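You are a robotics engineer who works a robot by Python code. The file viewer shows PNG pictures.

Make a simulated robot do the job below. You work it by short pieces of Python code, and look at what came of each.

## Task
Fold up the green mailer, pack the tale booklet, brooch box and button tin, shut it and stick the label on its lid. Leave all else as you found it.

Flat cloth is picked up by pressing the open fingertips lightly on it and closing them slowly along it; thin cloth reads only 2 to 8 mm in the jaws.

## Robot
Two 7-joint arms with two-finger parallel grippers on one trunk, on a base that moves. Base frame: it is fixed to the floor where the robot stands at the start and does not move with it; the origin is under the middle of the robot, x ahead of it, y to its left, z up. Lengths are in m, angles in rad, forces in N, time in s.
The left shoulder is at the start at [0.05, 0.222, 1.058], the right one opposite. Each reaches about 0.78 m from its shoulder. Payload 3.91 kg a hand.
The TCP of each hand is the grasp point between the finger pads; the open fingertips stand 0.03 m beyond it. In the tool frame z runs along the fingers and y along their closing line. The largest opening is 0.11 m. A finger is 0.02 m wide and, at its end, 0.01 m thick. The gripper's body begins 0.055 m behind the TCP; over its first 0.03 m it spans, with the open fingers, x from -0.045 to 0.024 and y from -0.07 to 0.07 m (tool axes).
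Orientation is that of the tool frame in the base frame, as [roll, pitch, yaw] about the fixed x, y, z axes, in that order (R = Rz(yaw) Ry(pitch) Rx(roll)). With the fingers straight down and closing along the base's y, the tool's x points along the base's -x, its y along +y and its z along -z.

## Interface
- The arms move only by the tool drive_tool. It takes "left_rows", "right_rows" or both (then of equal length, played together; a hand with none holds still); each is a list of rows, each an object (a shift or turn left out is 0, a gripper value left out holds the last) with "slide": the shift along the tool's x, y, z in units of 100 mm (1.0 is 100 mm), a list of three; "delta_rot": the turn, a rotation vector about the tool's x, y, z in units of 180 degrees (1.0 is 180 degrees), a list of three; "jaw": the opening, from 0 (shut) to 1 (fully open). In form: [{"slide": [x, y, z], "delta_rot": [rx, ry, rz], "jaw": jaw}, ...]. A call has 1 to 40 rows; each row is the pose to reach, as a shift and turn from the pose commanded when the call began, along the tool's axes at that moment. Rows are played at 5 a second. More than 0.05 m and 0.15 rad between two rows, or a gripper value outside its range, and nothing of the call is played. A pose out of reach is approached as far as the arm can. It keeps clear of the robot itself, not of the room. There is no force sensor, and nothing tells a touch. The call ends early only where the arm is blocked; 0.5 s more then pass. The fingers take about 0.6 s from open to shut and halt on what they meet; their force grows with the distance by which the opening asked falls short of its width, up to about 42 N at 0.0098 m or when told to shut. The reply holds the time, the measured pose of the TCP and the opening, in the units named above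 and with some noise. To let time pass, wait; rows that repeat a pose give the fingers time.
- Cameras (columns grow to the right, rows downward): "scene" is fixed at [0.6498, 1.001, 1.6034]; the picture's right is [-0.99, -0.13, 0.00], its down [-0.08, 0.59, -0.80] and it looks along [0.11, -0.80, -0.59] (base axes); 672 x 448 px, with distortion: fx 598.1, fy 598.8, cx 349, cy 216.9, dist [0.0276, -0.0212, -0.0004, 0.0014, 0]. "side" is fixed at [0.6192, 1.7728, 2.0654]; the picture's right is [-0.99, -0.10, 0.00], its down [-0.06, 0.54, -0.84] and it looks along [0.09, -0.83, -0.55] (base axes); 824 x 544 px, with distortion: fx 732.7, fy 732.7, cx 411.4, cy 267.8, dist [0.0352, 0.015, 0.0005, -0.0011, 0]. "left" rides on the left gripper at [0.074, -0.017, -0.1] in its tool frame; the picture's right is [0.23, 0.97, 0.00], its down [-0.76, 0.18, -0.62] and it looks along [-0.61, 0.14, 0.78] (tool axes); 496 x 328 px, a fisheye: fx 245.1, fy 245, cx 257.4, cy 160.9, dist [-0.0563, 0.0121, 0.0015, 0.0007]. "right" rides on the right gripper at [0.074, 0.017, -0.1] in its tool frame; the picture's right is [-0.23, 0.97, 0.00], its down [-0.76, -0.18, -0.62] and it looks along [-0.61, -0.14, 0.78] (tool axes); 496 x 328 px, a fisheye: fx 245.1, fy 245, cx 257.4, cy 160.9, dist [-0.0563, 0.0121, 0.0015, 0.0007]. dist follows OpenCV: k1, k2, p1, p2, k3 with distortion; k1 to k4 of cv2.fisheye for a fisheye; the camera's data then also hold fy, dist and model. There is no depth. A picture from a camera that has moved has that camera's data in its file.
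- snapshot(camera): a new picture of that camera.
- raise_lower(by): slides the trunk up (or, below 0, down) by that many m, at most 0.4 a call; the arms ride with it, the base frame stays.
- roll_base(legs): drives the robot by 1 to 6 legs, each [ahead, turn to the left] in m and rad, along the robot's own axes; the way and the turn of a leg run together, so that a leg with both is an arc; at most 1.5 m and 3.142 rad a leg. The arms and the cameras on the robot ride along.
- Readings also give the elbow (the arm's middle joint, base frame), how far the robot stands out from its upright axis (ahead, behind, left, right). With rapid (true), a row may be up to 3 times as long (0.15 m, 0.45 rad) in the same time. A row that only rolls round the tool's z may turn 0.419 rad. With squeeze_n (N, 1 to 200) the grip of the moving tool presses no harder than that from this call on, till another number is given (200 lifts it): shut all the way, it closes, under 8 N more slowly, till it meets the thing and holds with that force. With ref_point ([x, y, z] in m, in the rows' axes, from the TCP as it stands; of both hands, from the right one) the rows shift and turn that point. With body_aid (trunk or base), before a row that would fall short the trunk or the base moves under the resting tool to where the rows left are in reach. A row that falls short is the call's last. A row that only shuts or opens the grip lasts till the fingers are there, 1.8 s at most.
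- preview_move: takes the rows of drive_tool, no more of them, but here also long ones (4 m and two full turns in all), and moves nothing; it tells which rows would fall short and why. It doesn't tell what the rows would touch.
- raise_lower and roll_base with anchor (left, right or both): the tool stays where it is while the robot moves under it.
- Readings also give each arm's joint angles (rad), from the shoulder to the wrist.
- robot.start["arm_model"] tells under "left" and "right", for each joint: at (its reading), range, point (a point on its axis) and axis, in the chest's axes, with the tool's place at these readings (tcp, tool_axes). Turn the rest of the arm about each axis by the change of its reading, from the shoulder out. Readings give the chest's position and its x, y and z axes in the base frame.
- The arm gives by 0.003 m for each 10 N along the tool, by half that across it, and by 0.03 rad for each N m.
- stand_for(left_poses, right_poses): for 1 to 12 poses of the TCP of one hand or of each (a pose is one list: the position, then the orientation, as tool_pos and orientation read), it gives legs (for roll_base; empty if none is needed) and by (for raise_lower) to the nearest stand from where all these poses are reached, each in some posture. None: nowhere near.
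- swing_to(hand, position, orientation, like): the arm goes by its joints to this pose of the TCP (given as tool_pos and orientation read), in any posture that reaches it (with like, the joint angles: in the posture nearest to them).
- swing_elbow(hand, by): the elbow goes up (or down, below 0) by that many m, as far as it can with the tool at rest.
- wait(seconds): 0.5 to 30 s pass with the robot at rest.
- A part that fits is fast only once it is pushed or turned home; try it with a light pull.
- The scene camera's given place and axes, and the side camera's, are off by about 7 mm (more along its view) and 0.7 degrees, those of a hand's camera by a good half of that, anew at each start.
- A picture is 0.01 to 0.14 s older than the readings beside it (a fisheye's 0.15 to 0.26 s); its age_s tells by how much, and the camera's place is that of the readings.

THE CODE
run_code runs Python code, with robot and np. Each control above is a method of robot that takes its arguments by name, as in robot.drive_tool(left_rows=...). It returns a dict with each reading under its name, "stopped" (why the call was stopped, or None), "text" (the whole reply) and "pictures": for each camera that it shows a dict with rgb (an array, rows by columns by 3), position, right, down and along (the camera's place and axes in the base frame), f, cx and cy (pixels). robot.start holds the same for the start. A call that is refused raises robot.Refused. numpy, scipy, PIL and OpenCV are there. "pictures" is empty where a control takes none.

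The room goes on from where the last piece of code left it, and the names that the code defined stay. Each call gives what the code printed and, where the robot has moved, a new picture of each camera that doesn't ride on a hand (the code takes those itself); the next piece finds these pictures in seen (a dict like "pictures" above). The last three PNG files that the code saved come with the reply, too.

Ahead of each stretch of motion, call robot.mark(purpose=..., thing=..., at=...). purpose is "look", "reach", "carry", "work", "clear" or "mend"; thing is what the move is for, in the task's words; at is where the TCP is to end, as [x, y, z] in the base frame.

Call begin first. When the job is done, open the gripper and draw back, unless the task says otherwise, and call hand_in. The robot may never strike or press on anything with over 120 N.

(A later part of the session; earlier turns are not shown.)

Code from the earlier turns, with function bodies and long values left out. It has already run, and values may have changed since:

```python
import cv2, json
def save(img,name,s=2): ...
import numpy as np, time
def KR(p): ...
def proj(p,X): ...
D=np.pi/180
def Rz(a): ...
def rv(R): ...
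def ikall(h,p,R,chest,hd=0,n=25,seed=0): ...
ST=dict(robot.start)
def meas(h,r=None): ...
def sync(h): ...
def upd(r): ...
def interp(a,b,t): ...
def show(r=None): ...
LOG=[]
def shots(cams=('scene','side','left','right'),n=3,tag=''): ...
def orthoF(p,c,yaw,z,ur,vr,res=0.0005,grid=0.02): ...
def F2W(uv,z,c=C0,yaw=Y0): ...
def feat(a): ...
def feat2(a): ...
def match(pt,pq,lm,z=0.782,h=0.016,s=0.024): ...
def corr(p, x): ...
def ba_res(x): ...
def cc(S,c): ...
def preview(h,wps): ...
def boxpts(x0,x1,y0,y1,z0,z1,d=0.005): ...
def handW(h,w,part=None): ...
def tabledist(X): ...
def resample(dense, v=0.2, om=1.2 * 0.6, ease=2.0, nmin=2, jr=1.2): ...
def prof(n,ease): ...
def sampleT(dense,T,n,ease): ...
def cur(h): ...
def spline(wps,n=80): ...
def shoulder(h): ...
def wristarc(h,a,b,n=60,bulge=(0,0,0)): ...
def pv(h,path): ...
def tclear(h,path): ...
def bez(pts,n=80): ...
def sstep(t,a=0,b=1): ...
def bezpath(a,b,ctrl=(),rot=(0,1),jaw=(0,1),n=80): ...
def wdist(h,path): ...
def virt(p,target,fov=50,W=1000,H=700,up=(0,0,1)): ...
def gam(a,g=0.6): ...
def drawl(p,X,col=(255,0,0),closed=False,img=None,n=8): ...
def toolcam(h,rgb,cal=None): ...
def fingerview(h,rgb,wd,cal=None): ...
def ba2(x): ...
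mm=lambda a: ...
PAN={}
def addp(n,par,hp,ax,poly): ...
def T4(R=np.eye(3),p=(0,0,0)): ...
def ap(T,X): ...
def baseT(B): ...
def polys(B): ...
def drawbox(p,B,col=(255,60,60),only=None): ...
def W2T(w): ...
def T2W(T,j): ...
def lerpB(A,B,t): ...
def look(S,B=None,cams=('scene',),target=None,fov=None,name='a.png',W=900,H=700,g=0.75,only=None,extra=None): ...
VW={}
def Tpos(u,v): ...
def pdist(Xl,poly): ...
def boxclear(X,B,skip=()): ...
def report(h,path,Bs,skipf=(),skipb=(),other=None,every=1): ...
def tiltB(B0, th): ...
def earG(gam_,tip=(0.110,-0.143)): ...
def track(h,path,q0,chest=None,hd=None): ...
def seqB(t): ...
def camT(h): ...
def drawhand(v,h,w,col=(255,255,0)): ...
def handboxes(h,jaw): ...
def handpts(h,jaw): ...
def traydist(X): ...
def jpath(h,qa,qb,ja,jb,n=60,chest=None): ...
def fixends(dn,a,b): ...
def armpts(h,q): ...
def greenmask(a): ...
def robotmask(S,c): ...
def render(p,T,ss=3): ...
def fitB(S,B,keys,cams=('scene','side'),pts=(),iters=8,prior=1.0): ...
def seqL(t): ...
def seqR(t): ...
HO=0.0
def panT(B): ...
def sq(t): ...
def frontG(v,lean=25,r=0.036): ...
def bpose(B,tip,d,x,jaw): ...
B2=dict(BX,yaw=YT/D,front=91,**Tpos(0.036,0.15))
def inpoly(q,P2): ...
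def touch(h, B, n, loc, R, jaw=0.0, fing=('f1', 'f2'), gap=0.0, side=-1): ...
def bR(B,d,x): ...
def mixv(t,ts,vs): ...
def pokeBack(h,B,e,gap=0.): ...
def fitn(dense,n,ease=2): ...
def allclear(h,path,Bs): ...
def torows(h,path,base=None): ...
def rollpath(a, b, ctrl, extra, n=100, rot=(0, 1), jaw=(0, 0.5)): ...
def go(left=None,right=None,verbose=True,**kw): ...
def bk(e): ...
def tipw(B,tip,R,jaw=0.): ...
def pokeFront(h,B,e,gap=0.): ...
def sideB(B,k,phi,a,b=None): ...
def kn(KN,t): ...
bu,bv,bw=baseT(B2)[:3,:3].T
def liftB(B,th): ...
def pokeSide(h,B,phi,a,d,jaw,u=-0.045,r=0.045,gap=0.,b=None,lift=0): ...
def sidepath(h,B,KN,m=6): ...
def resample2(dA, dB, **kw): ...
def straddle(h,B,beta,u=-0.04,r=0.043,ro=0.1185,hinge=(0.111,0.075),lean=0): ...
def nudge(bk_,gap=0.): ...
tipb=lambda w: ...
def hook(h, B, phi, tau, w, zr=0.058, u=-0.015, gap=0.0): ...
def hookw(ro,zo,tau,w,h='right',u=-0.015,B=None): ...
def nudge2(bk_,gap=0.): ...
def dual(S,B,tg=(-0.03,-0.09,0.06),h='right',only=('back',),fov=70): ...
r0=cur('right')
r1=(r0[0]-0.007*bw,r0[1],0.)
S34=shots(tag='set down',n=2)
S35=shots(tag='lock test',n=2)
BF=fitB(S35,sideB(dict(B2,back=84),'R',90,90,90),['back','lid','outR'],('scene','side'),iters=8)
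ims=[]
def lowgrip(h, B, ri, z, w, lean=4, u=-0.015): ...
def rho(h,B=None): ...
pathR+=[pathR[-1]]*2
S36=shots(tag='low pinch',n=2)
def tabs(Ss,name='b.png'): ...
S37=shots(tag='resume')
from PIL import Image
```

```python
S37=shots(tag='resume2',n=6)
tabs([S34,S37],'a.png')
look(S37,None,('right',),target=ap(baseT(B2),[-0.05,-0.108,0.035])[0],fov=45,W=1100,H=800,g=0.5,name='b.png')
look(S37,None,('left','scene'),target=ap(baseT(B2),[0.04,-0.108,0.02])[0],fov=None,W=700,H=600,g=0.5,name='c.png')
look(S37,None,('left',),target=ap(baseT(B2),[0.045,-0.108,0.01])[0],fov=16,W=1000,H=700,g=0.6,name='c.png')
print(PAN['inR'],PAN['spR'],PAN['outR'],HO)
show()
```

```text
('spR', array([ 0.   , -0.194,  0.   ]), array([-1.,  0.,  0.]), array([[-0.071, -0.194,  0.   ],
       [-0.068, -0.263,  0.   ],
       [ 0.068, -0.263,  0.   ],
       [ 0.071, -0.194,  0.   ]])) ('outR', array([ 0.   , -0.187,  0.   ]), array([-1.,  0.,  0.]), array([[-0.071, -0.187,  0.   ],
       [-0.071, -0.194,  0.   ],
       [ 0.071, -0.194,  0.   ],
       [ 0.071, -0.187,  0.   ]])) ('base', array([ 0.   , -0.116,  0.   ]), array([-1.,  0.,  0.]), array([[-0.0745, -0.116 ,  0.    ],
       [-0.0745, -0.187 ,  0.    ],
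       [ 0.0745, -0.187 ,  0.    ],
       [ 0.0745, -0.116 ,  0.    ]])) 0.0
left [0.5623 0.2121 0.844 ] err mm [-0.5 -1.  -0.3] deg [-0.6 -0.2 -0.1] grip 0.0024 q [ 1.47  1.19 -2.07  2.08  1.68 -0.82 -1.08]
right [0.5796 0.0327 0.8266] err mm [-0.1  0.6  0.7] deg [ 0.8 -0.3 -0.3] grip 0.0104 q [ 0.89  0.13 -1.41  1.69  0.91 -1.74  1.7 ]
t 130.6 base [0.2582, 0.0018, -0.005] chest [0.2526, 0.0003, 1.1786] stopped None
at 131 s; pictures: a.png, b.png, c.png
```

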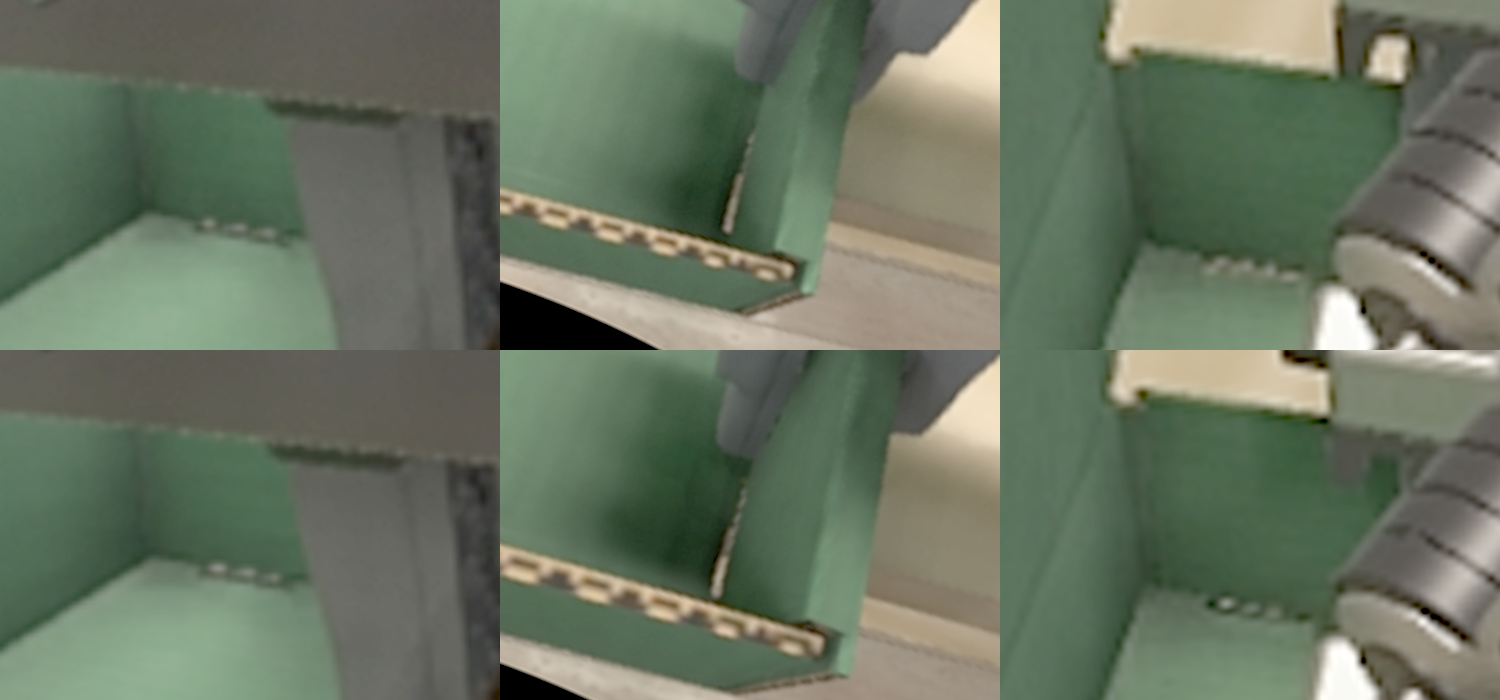

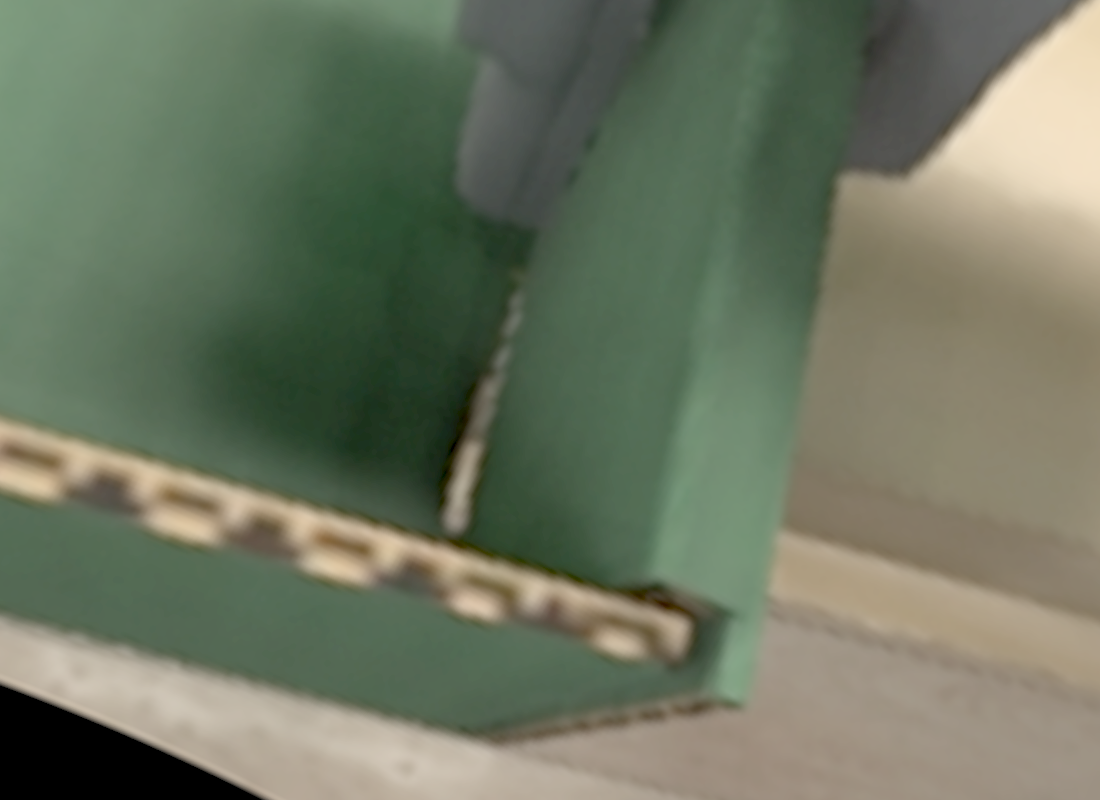

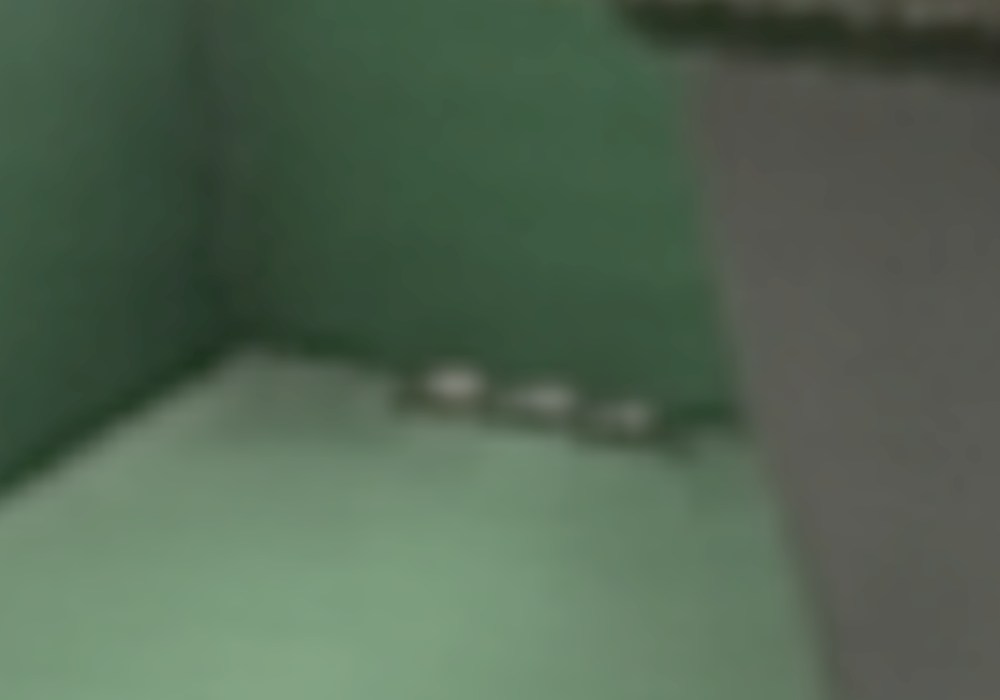

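```python
w0=cur('right'); w1=(w0[0]+np.array([0,0,-0.009]),w0[1],w0[2])
robot.mark(purpose='work',thing='green mailer: press the right wall tabs into their slots',at=[float(x) for x in w1[0]])
path=resample(spline([w0,w1]),v=0.03,ease=1.0)
print(len(path))
r=go(right=path)
S38=shots(tag='pressdown',n=4)
tabs([S37,S38],'a.png')
```

```text
3
left [0.5619 0.2118 0.8435] err mm [-0.9 -1.3 -0.8] deg [-0.2 -0.2 -0.2] grip 0.0024 q [ 1.47  1.18 -2.07  2.07  1.67 -0.83 -1.08]
right [0.5799 0.0322 0.8256] err mm [0.2 0.1 8.7] deg [ 1.4 -0.3 -0.2] grip 0.0103 q [ 0.89  0.13 -1.41  1.69  0.91 -1.73  1.69]
t 131.4 base [0.2582, 0.0017, -0.005] chest [0.2514, 0.0003, 1.179] stopped None
at 131 s; pictures: scene, side, a.png
```

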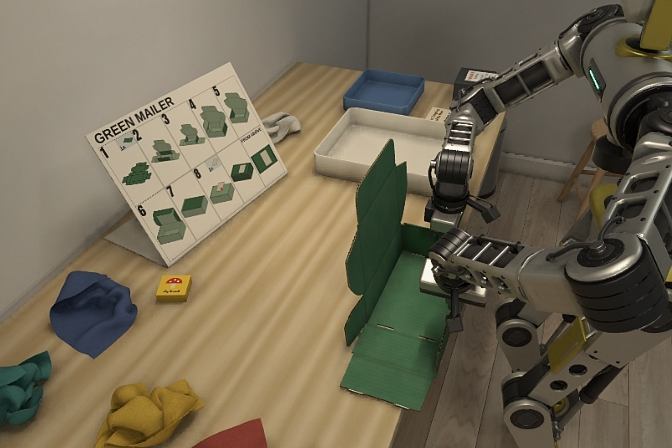

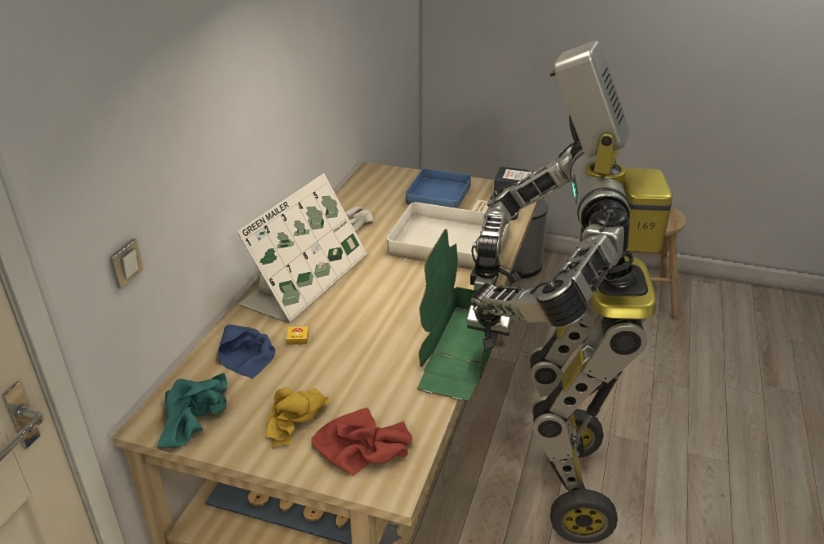

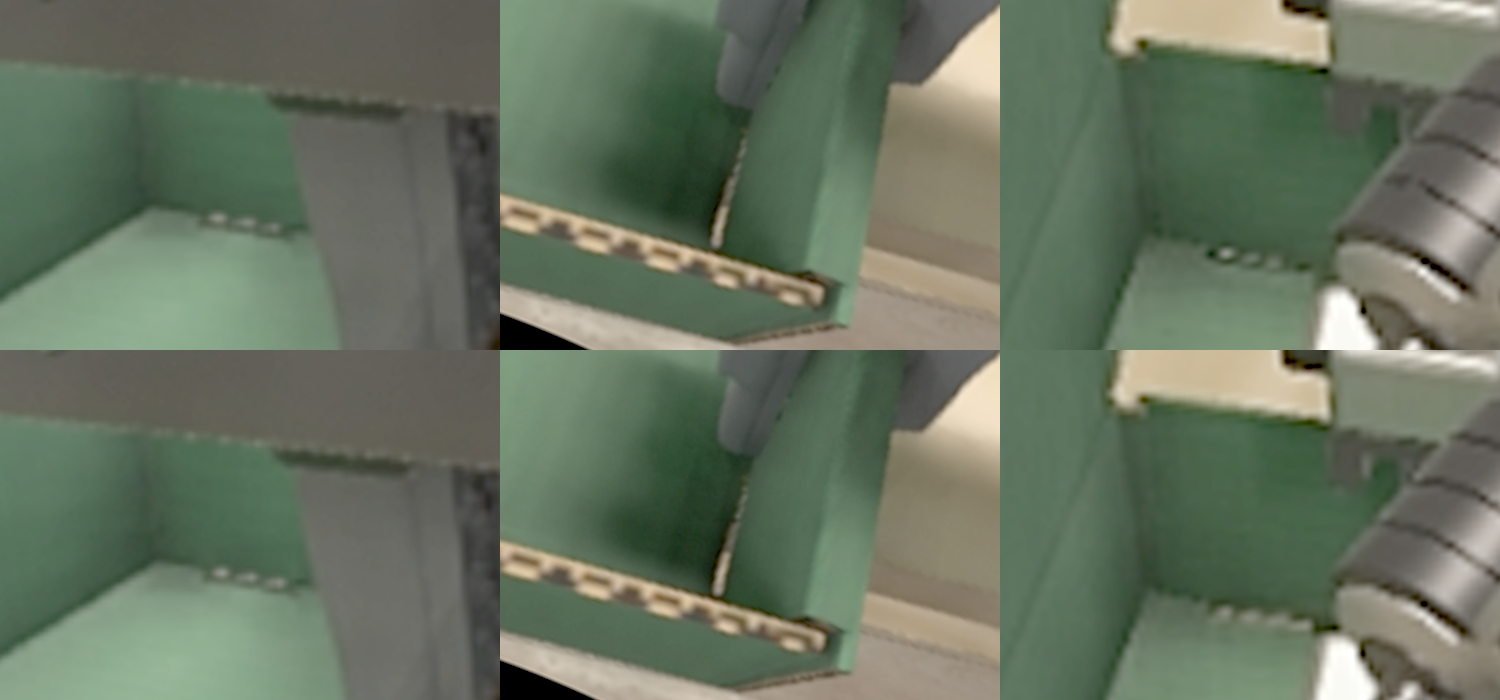

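```python
w0=cur('right'); w1=(w0[0]+np.array([0,0,0.006])+bv*0.002,w0[1],0.22)
robot.mark(purpose='work',thing='green mailer: check that the right wall stays locked',at=[float(x) for x in w1[0]])
path=[(w0[0],w0[1],0.15),(w0[0]+np.array([0,0,0.002])+bv*0.001,w0[1],0.22),w1]
r=go(right=path)
S39=shots(tag='locktest',n=4)
tabs([S38,S39],'a.png')
save(S39['right']['rgb'],'b.png',2)
```

```text
left [0.5619 0.2122 0.8436] err mm [-0.9 -0.9 -0.7] deg [-0.2 -0.  -0.2] grip 0.0024 q [ 1.47  1.18 -2.07  2.08  1.67 -0.83 -1.08]
right [0.5795 0.0348 0.8227] err mm [-0.6  0.7 -0.2] deg [ 0.1 -0.  -0.2] grip 0.0239 q [ 0.89  0.12 -1.42  1.67  0.91 -1.74  1.7 ]
t 132.7 base [0.2582, 0.0018, -0.005] chest [0.2533, 0.001, 1.1799] stopped None
at 133 s; pictures: scene, side, a.png, b.png
```

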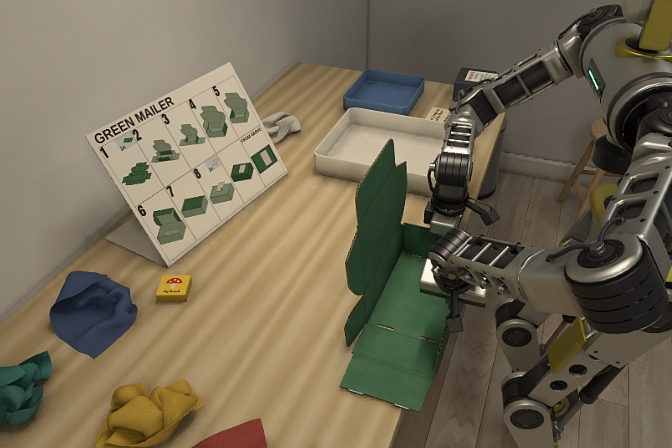

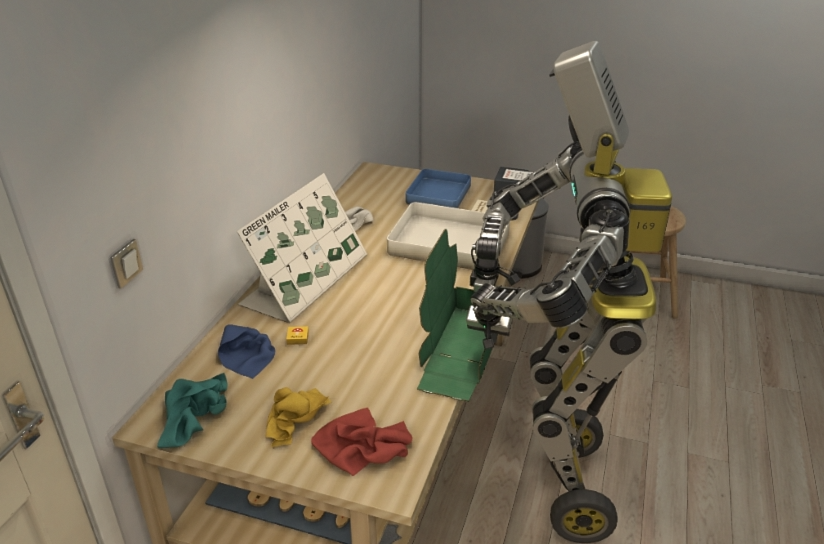

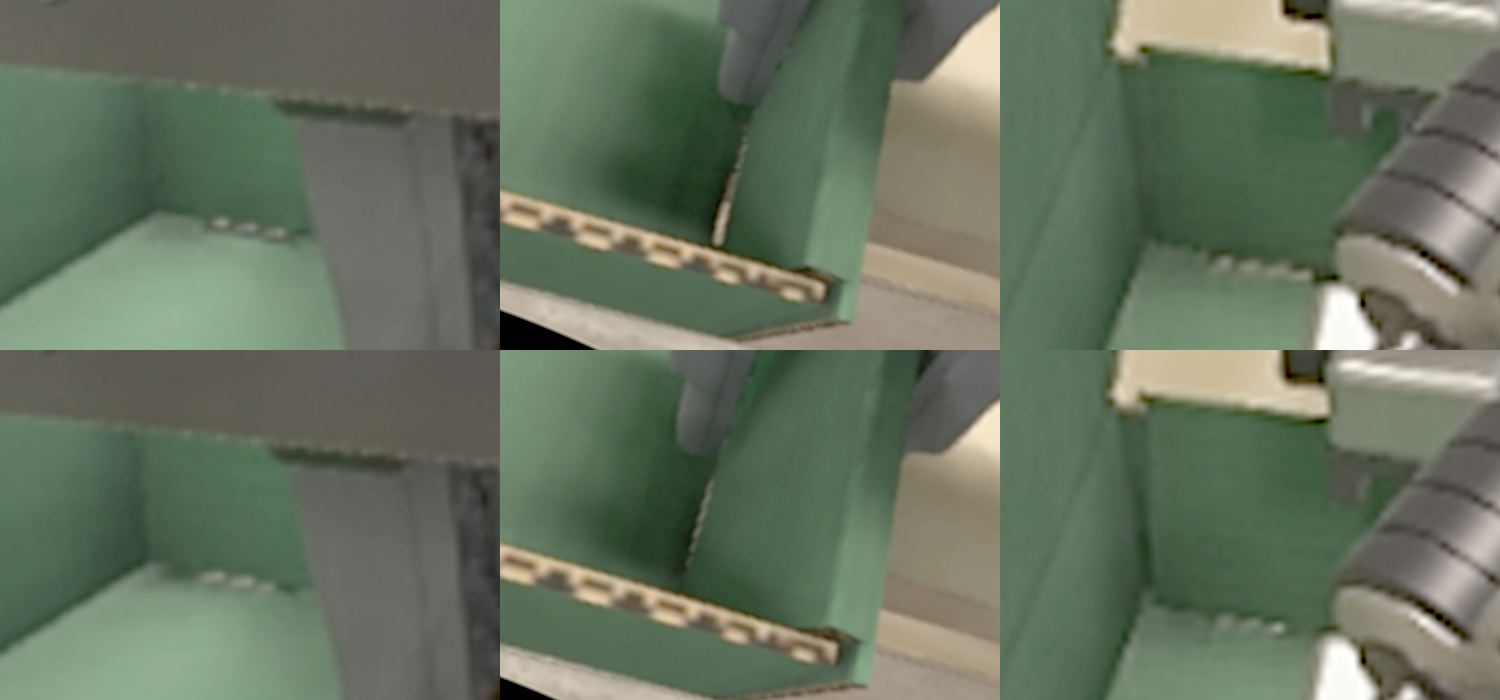

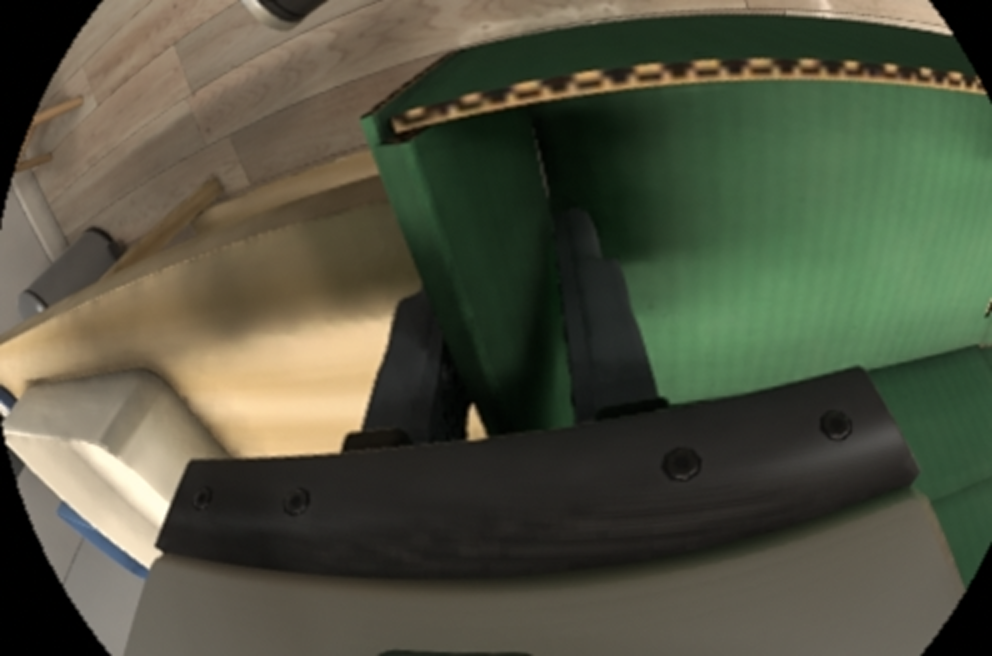

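```python
Ti=np.linalg.inv(baseT(B2))
for S in (S37,S38,S39):
    p,R=meas('right',S['st']); print(ap(Ti,p+0.03*R[:,2])*1e3, ap(Ti,p-0.03*R[:,2])*1e3)
print(PAN['ebR'],PAN['efR'])
```

```text
[[ -15.16939516 -113.21382524   15.14470924]] [[ -15.21064396 -109.93960454   75.05529076]]
[[ -14.82026045 -113.36360016   14.13118993]] [[ -14.75020559 -110.62922905   74.06881007]]
[[ -15.76735054 -111.57925488   11.26850541]] [[ -15.75235703 -107.52681084   71.13149459]]
('back', array([ 0.    , -0.1125,  0.    ]), array([-1.,  0.,  0.]), array([[ 0.0775, -0.1125,  0.    ],
       [ 0.079 , -0.183 ,  0.    ],
       [ 0.127 , -0.183 ,  0.    ],
       [ 0.139 , -0.159 ,  0.    ],
       [ 0.143 , -0.1125,  0.    ]])) ('front', array([ 0.    , -0.1125,  0.    ]), array([-1.,  0.,  0.]), array([[-0.0775, -0.1125,  0.    ],
       [-0.079 , -0.183 ,  0.    ],
       [-0.127 , -0.183 ,  0.    ],
       [-0.139 , -0.159 ,  0.    ],
       [-0.143 , -0.1125,  0.    ]]))
at 133 s; pictures: none, as the robot has not moved
```

```python
def spinepress(h,B,th,ue,ze,rc,w,lean=2.5):
    # body's camera-side edge at (ue,ze) over the wall; hand's top leans th toward the robot, 'lean' toward the box's middle
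    s=-1 if h=='right' else 1
    R=bR(B,(-np.sin(th*D),-s*np.tan(lean*D)*np.cos(th*D),np.cos(th*D)),(-1,0,0))
    e=ap(baseT(B),(ue,s*rc,ze))[0]
    return (e-R@np.array([0.024,0,-0.055]),R,w/0.11)
B3=dict(B2,back=84,outR=90,spR=90,inR=90)
w0=cur('right')
wa=spinepress('right',B3,34,-0.018,0.081,0.1100,0.022)
wb=spinepress('right',B3,34,-0.018,0.0785,0.1105,0.008)
wc=spinepress('right',B3,34,-0.018,0.062,0.1105,0.008)
for w in (w0,wa,wb,wc):
    print(ap(Ti,w[0]+0.03*w[1][:,2])*1e3, ap(Ti,w[0]+w[1]@np.array([0.024,0,-0.055]))*1e3, ap(Ti,w[0]+w[1]@np.array([0.074,0.017,-0.1]))*1e3)
mid=spinepress('right',B3,17,-0.030,0.091,0.1090,0.024,3.2)
print(ap(Ti,mid[0]+0.03*mid[1][:,2])*1e3)
pth=resample(spline([w0,mid,wa]),v=0.12)
report('right',pth+[wb],B3,skipf=('outR','spR','inR','ebR','efR'),skipb=('outR','spR','inR','ebR','efR'),other=[cur('left')])
pv('right',pth+[wb,wc])
Q,E=track('right',pth,ST['right_joints'] if 'right_joints' in ST else [0.89,0.12,-1.42,1.67,0.91,-1.74,1.7]); print(Q.round(2),E)
print(list(ST.keys()))
```

```text
[[ -15.         -112.23355734   11.4708562 ]] [[ -39.         -106.30425707   96.26380047]] [[-89.         -86.2066269  139.96832268]]
[[  49.40311299 -112.48967769   23.97700583]] [[ -18. -110.   81.]] [[-84.61142731 -92.60718537  89.62599278]]
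[[  49.40311299 -112.98967769   21.47700583]] [[ -18.  -110.5   78.5]] [[-84.61142731 -93.10718537  87.12599278]]
[[  49.40311299 -112.98967769    4.97700583]] [[ -18.  -110.5   62. ]] [[-84.61142731 -93.10718537  70.62599278]]
[[  17.77052212 -113.14696951   16.82601628]]
 0 fing base 8 body front 39 table 11 tray 159 wr 0.42 hand 90
 1 fing base 9 body front 41 table 12 tray 159 wr 0.41 hand 91
 2 fing base 10 body front 43 table 13 tray 158 wr 0.41 hand 92
 3 fing base 11 body front 36 table 14 tray 156 wr 0.40 hand 93
 4 fing base 13 body front 24 table 16 tray 155 wr 0.40 hand 94
 5 fing base 15 body front 15 table 18 tray 154 wr 0.40 hand 95
 6 fing base 15 body front 12 table 18 tray 153 wr 0.40 hand 95
 7 fing base 13 body front 11 table 16 tray 152 wr 0.40 hand 96
preview: every row is in reach
[[ 0.9   0.12 -1.44  1.68  0.89 -1.74  1.7 ]
 [ 0.91  0.12 -1.47  1.71  0.82 -1.74  1.73]
 [ 0.93  0.13 -1.52  1.74  0.72 -1.75  1.77]
 [ 0.95  0.12 -1.57  1.76  0.62 -1.75  1.81]
 [ 0.96  0.12 -1.63  1.77  0.51 -1.76  1.84]
 [ 0.97  0.11 -1.67  1.77  0.44 -1.77  1.87]
 [ 0.98  0.11 -1.69  1.77  0.41 -1.77  1.88]] [0.00000168 0.00000569 0.00000761 0.00000765 0.00000769 0.00000577 0.00000192]
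['stopped', 'text', 'clock', 'left_tool_pos', 'left_orientation', 'left_grip_width', 'left_joint angles', 'left_elbow', 'right_tool_pos', 'right_orientation', 'right_grip_width', 'right_joint angles', 'right_elbow', 'trunk travel left (down, up)', 'robot x, y, heading', 'stands out', 'chest position', 'chest axes', 'pictures', 'arm_model', "left joints allow a turn about the tool's z of", "right joints allow a turn about the tool's z of"]
at 133 s; pictures: scene, side
```

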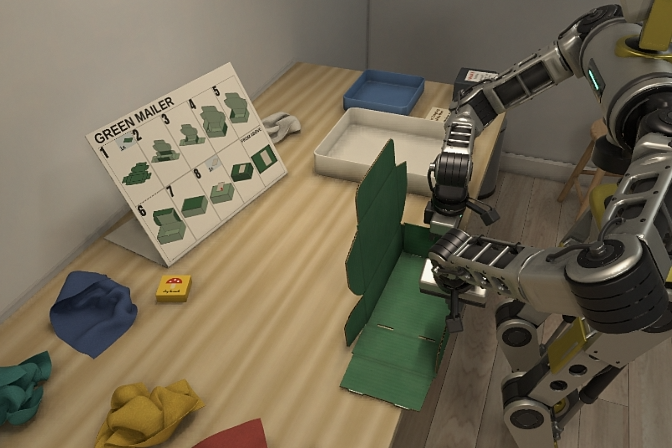

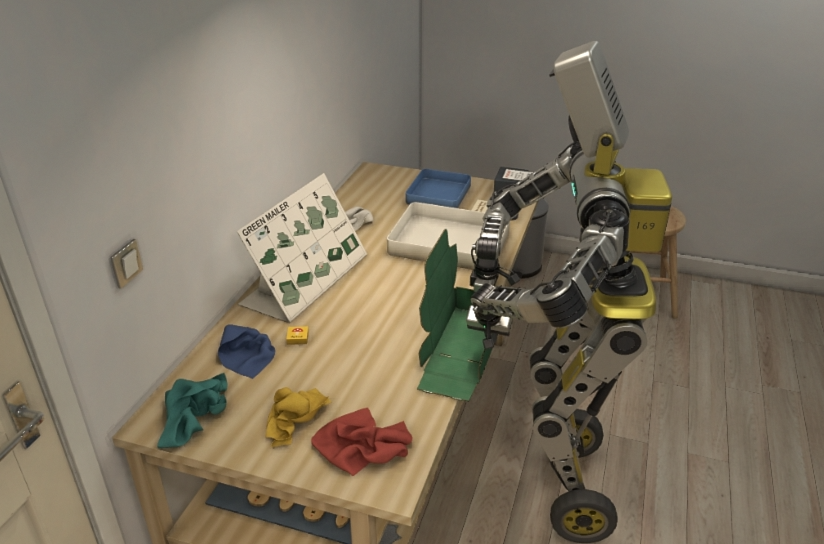

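```python
wa=spinepress('right',B3,32,-0.017,0.081,0.1100,0.020)
wb=spinepress('right',B3,32,-0.017,0.0795,0.1105,0.008)
wc=spinepress('right',B3,32,-0.017,0.064,0.1105,0.008)
robot.mark(purpose='mend',thing='green mailer: press the right wall spine so that its tabs enter the slots',at=[float(x) for x in wc[0]])
pth=resample(spline([w0,mid,wa]),v=0.12)+[wb]
r=go(right=pth,squeeze_n=200)
S40=shots(tag='tilt',n=3)
r=go(right=resample(spline([wb,wc]),v=0.04,ease=1.0))
S41=shots(tag='spinepress',n=4)
for S in (S40,S41):
    p,R=meas('right',S['st']); print(ap(Ti,p+0.03*R[:,2])*1e3, ap(Ti,p+R@np.array([0.024,0,-0.055]))*1e3)
tabs([S38,S40,S41],'a.png')
Image.fromarray(np.hstack([gam(S['right']['rgb'],0.6) for S in (S40,S41)])).resize((1984,656)).save('b.png')
```

```text
left [0.5625 0.2118 0.8444] err mm [-0.3 -1.3  0.1] deg [-0.4 -0.3  0.3] grip 0.0029 q [ 1.47  1.19 -2.07  2.08  1.67 -0.82 -1.07]
right [0.6229 0.0239 0.8288] err mm [-3.1  2.3  1.7] deg [1.1 0.2 0.5] grip 0.0089 q [ 0.97  0.12 -1.66  1.78  0.44 -1.74  1.86]
t 134.6 base [0.2582, 0.0018, -0.005] chest [0.2532, 0.0009, 1.1799] stopped None
left [0.5621 0.2116 0.8443] err mm [-0.7 -1.5  0. ] deg [-0.3 -0.5  0.6] grip 0.0029 q [ 1.46  1.18 -2.07  2.07  1.66 -0.82 -1.06]
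right [0.6251 0.0236 0.8275] err mm [-0.9  2.  15.9] deg [ 1.9 -0.1  0.8] grip 0.0083 q [ 0.98  0.12 -1.67  1.78  0.44 -1.72  1.87]
t 135.4 base [0.2582, 0.0017, -0.005] chest [0.2499, -0.0012, 1.1801] stopped None
[[  44.67096412 -110.90165082   21.73546218]] [[ -20.24144974 -110.02848149   81.62382585]]
[[  46.92578974 -110.26659194   20.45770202]] [[ -18.08772251 -110.51598941   80.24215674]]
at 135 s; pictures: scene, side, a.png, b.png
```

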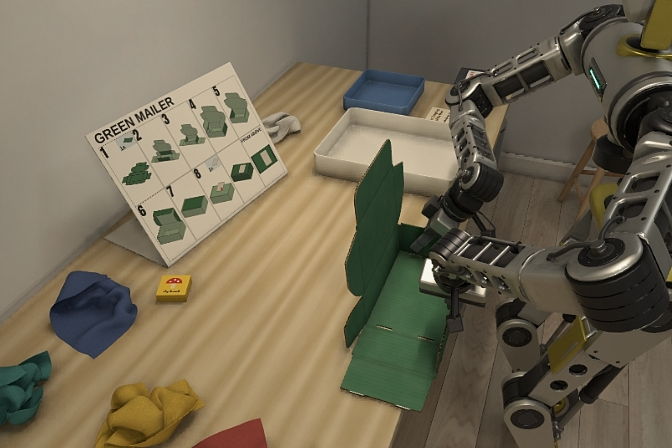

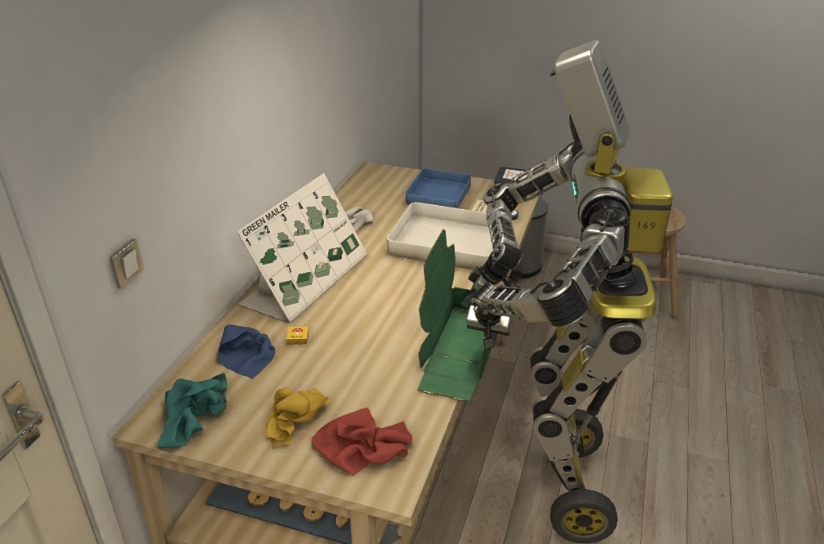

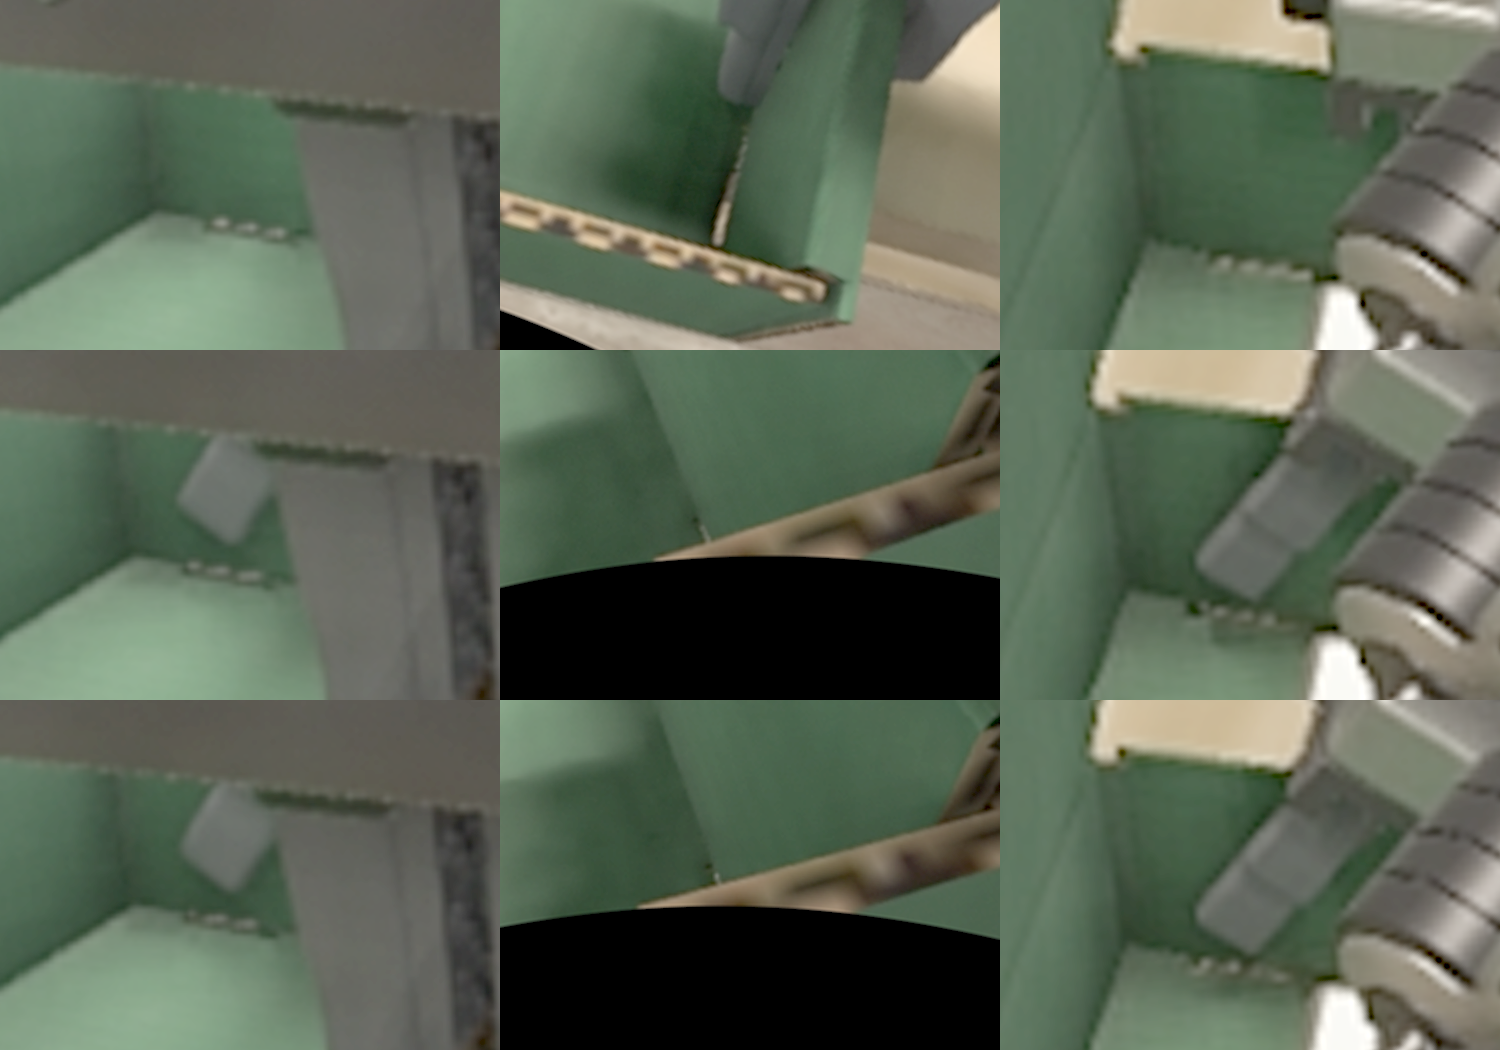

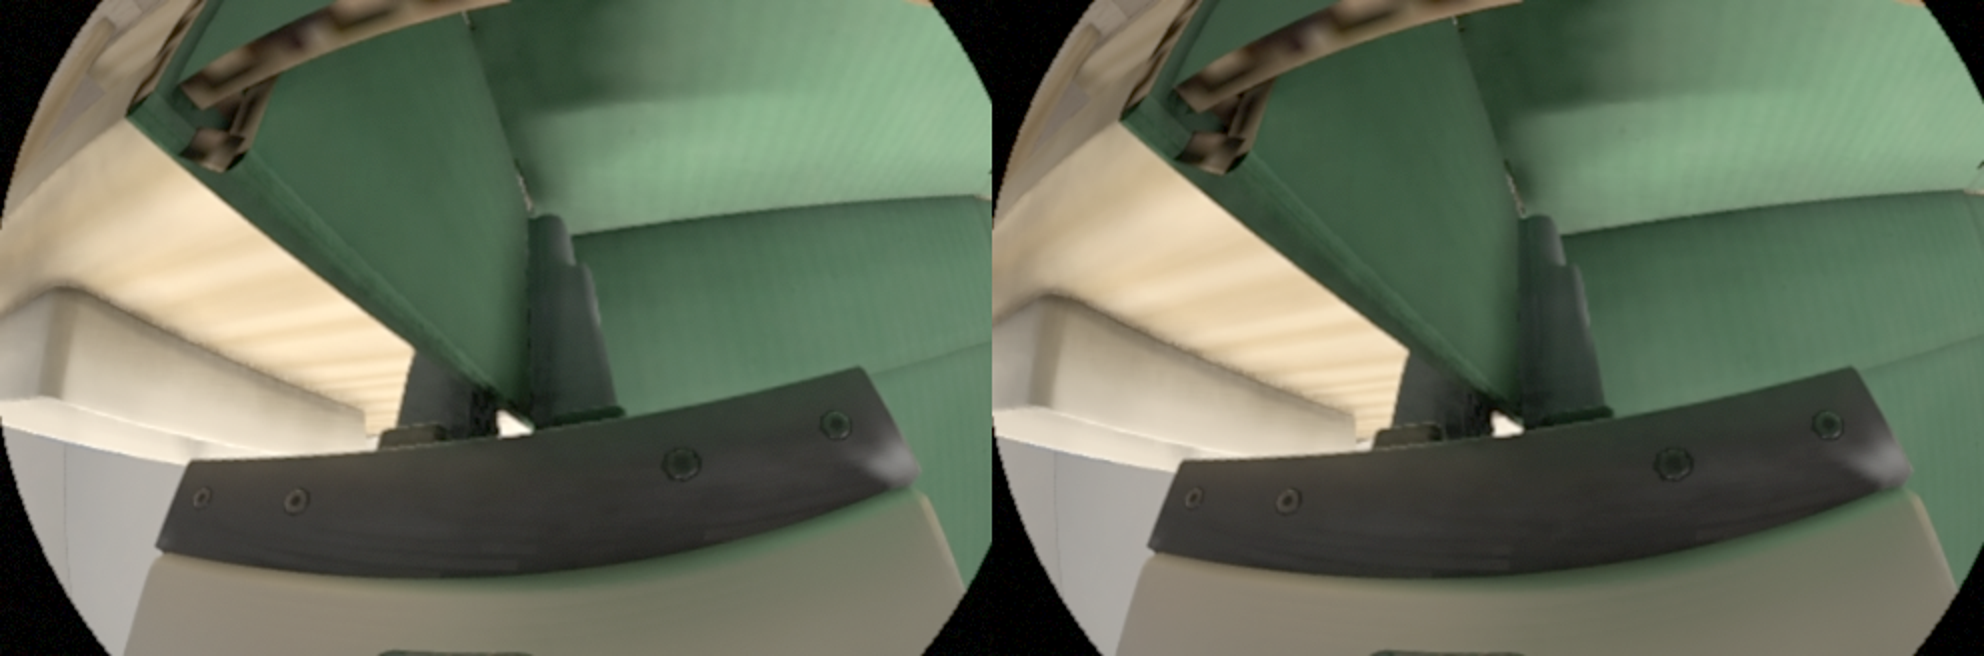

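```python
def orthoU(S,c,B,u,vr,zr,res=0.00003,g=0.5):
    p=cc(S,c); vs=np.arange(vr[0],vr[1],res); zs=np.arange(zr[1],zr[0],-res)
    V,Z=np.meshgrid(vs,zs); X=ap(baseT(B),np.c_[np.full(V.size,u),-V.ravel(),Z.ravel()])
    uv=proj(p,X).astype(np.float32).reshape(V.shape+(2,))
    im=gam(cv2.remap(p['rgb'],uv[...,0],uv[...,1],cv2.INTER_CUBIC),g).copy()
    for k in np.arange(np.ceil(vr[0]*200),vr[1]*200):
        x=int((k/200-vr[0])/res); cv2.line(im,(x,0),(x,im.shape[0]),(255,255,0),1); cv2.putText(im,'%d'%(k*5),(x+2,14),0,0.5,(255,255,255),1)
    for k in np.arange(np.ceil(zr[0]*200),zr[1]*200):
        y=int((zr[1]-k/200)/res); cv2.line(im,(0,y),(im.shape[1],y),(255,255,0),1); cv2.putText(im,'%d'%(k*5),(2,y-2),0,0.5,(255,255,255),1)
    return im
import cv2
Image.fromarray(np.hstack([orthoU(S,'right',B2,-0.069,(0.098,0.122),(0.058,0.086),0.00004) for S in (S38,S40,S41)])).save('a.png')
look(S41,None,('scene','side'),target=ap(baseT(B2),[-0.06,-0.10,0.08])[0],fov=8,W=800,H=700,g=0.6,name='b.png')
im=gam(S41['right']['rgb'],0.55)[0:130,40:220]; Image.fromarray(im).resize((1260,910),Image.BICUBIC).save('c.png')
```

```text
at 135 s; pictures: a.png, b.png, c.png
```

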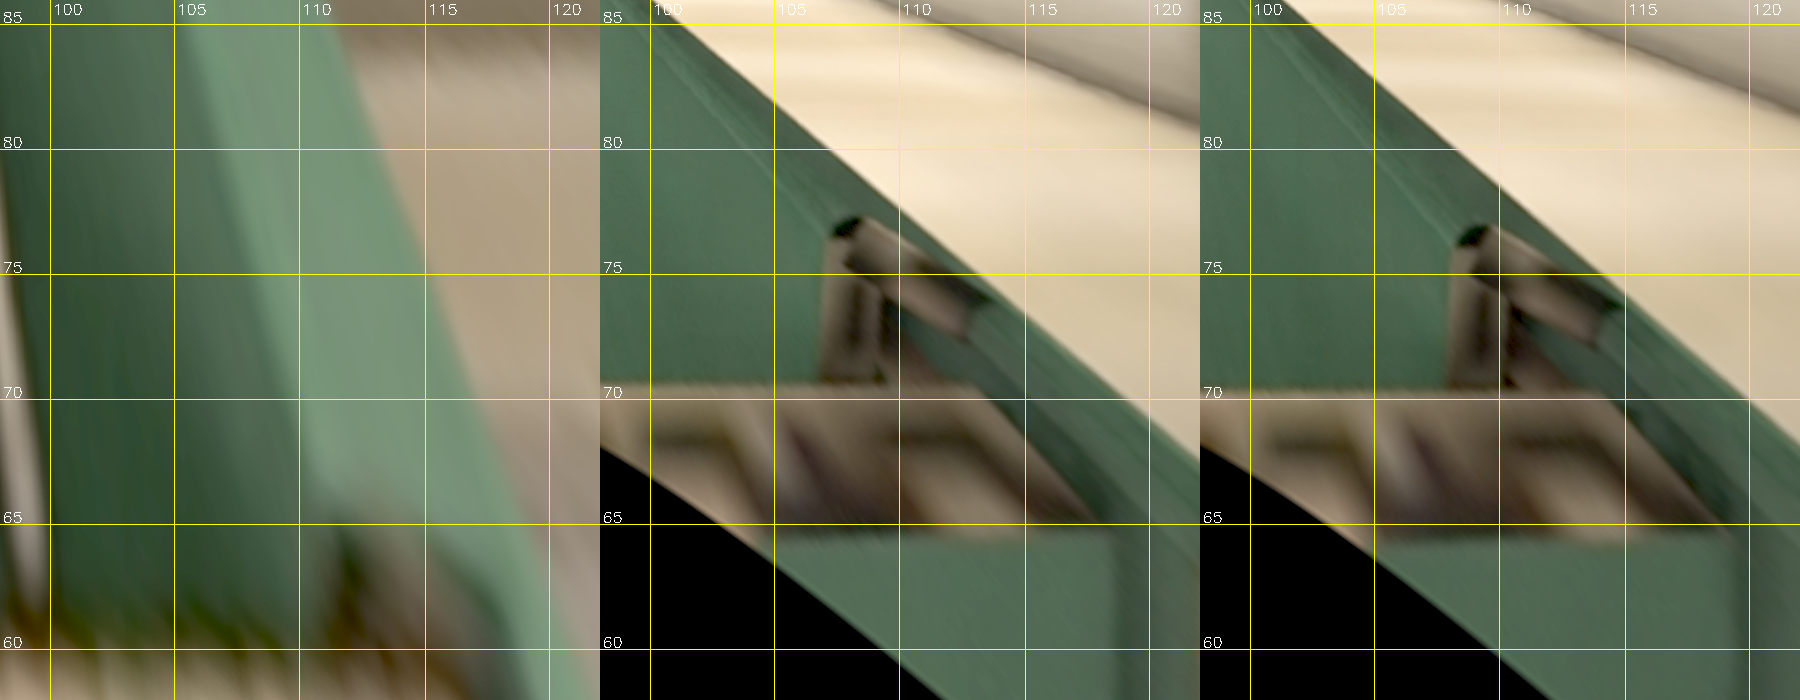

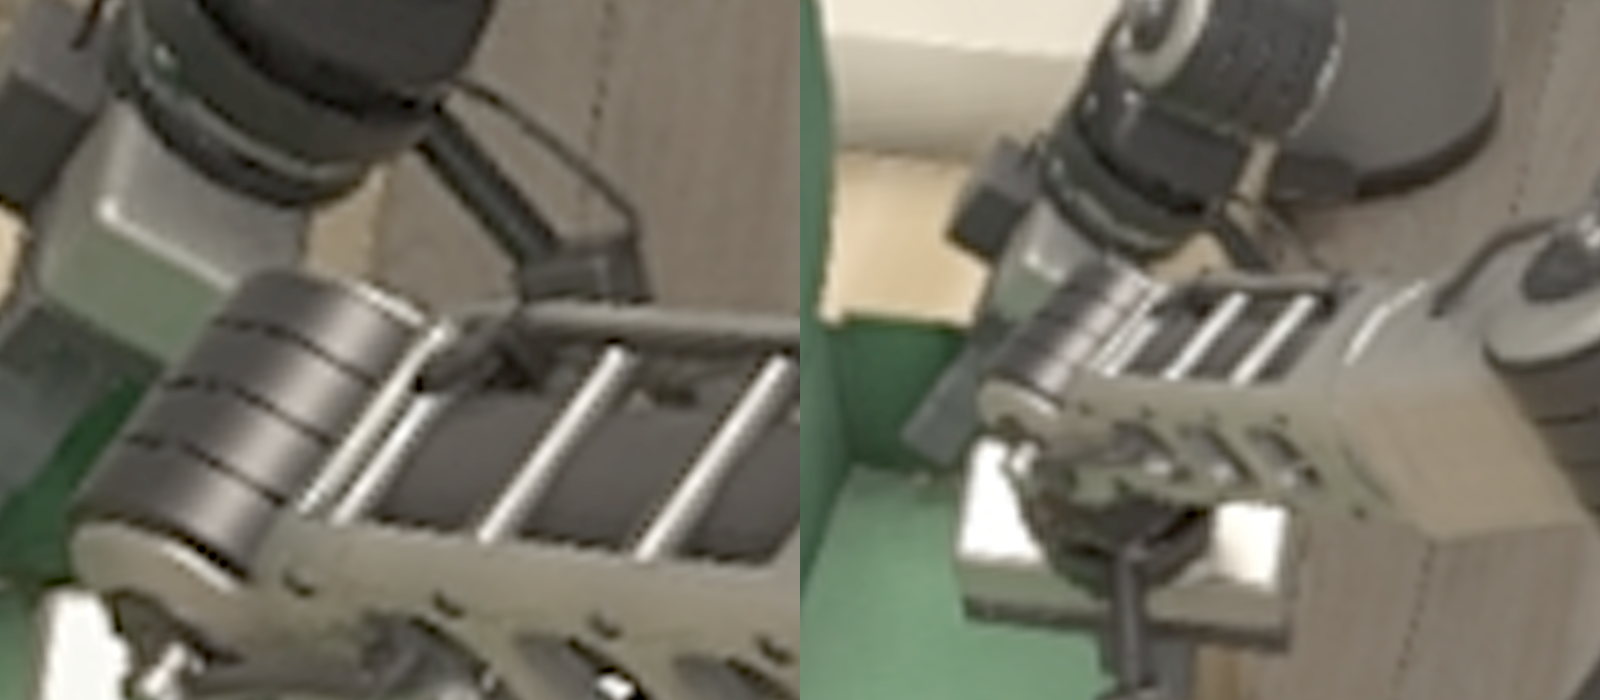

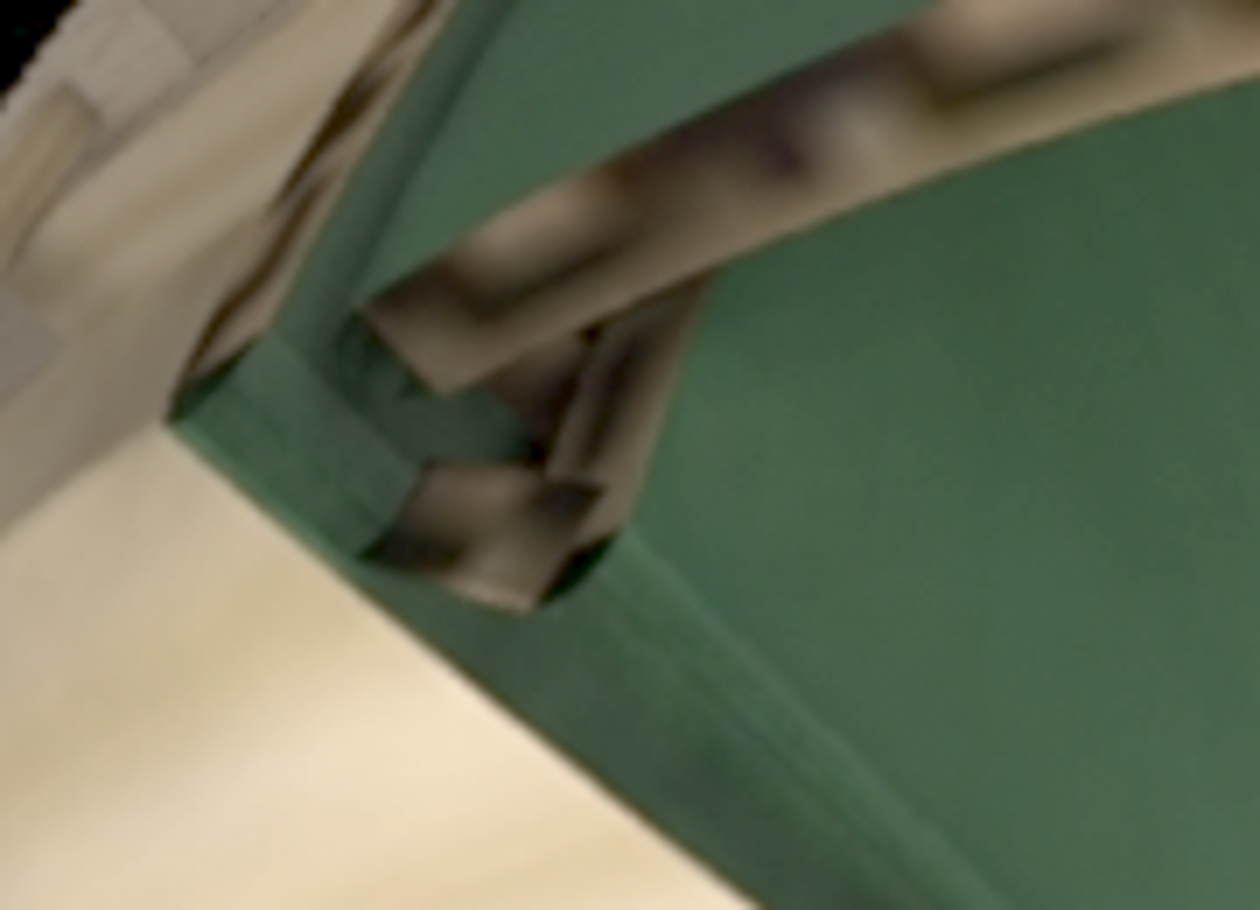

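```python
S42=shots(tag='zoom',n=10)
ims=[]
for S in (S42,):
    look(S,None,('right',),target=ap(baseT(B2),[0.045,-0.108,0.003])[0],fov=16,W=700,H=600,g=0.5,name='a.png'); ims.append(VW['right']['rgb'])
    look(S,None,('right',),target=ap(baseT(B2),[-0.02,-0.108,0.003])[0],fov=16,W=700,H=600,g=0.5,name='a.png'); ims.append(VW['right']['rgb'])
Image.fromarray(np.hstack(ims)).save('a.png')
look(S42,None,('scene',),target=ap(baseT(B2),[0.0,0.19,0.003])[0],fov=14,W=1200,H=1000,g=0.7,name='b.png')
look(S42,None,('left',),target=ap(baseT(B2),[0.0,0.11,0.003])[0],fov=55,W=1200,H=600,g=0.7,name='c.png')
print([ (i,l.get('tag')) if isinstance(l,dict) else type(l) for i,l in enumerate(LOG)] if isinstance(LOG,list) else LOG.keys())
```

```text
[(0, 'start'), (1, 'raised'), (2, 'rolled'), (3, 'pre front'), (4, 'pinch front'), (5, 'front up'), (6, 'tilted'), (7, 'ear pinched'), (8, 'back up'), (9, 'front free'), (10, 'front free2'), (11, 'back over'), (12, 'back ret'), (13, 'back free'), (14, 'back free2'), (15, 'back over2'), (16, 'back ret2'), (17, 'back free3'), (18, 'L straddles'), (19, 'squared'), (20, 'ebR over'), (21, 'efR over'), (22, 'under R'), (23, 'side up'), (24, 'inner 45'), (25, 'backed off'), (26, 'nudged'), (27, 'side up2'), (28, 'inner 22'), (29, 'nudged2'), (30, 'inner 26'), (31, 'inner 50'), (32, 'inner 90'), (33, 'inner lock'), (34, 'set down'), (35, 'lock test'), (36, 'low pinch'), (37, 'resume'), (38, 'resume2'), (39, 'pressdown'), (40, 'locktest'), (41, 'tilt'), (42, 'spinepress'), (43, 'zoom')]
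at 135 s; pictures: a.png, b.png, c.png
```

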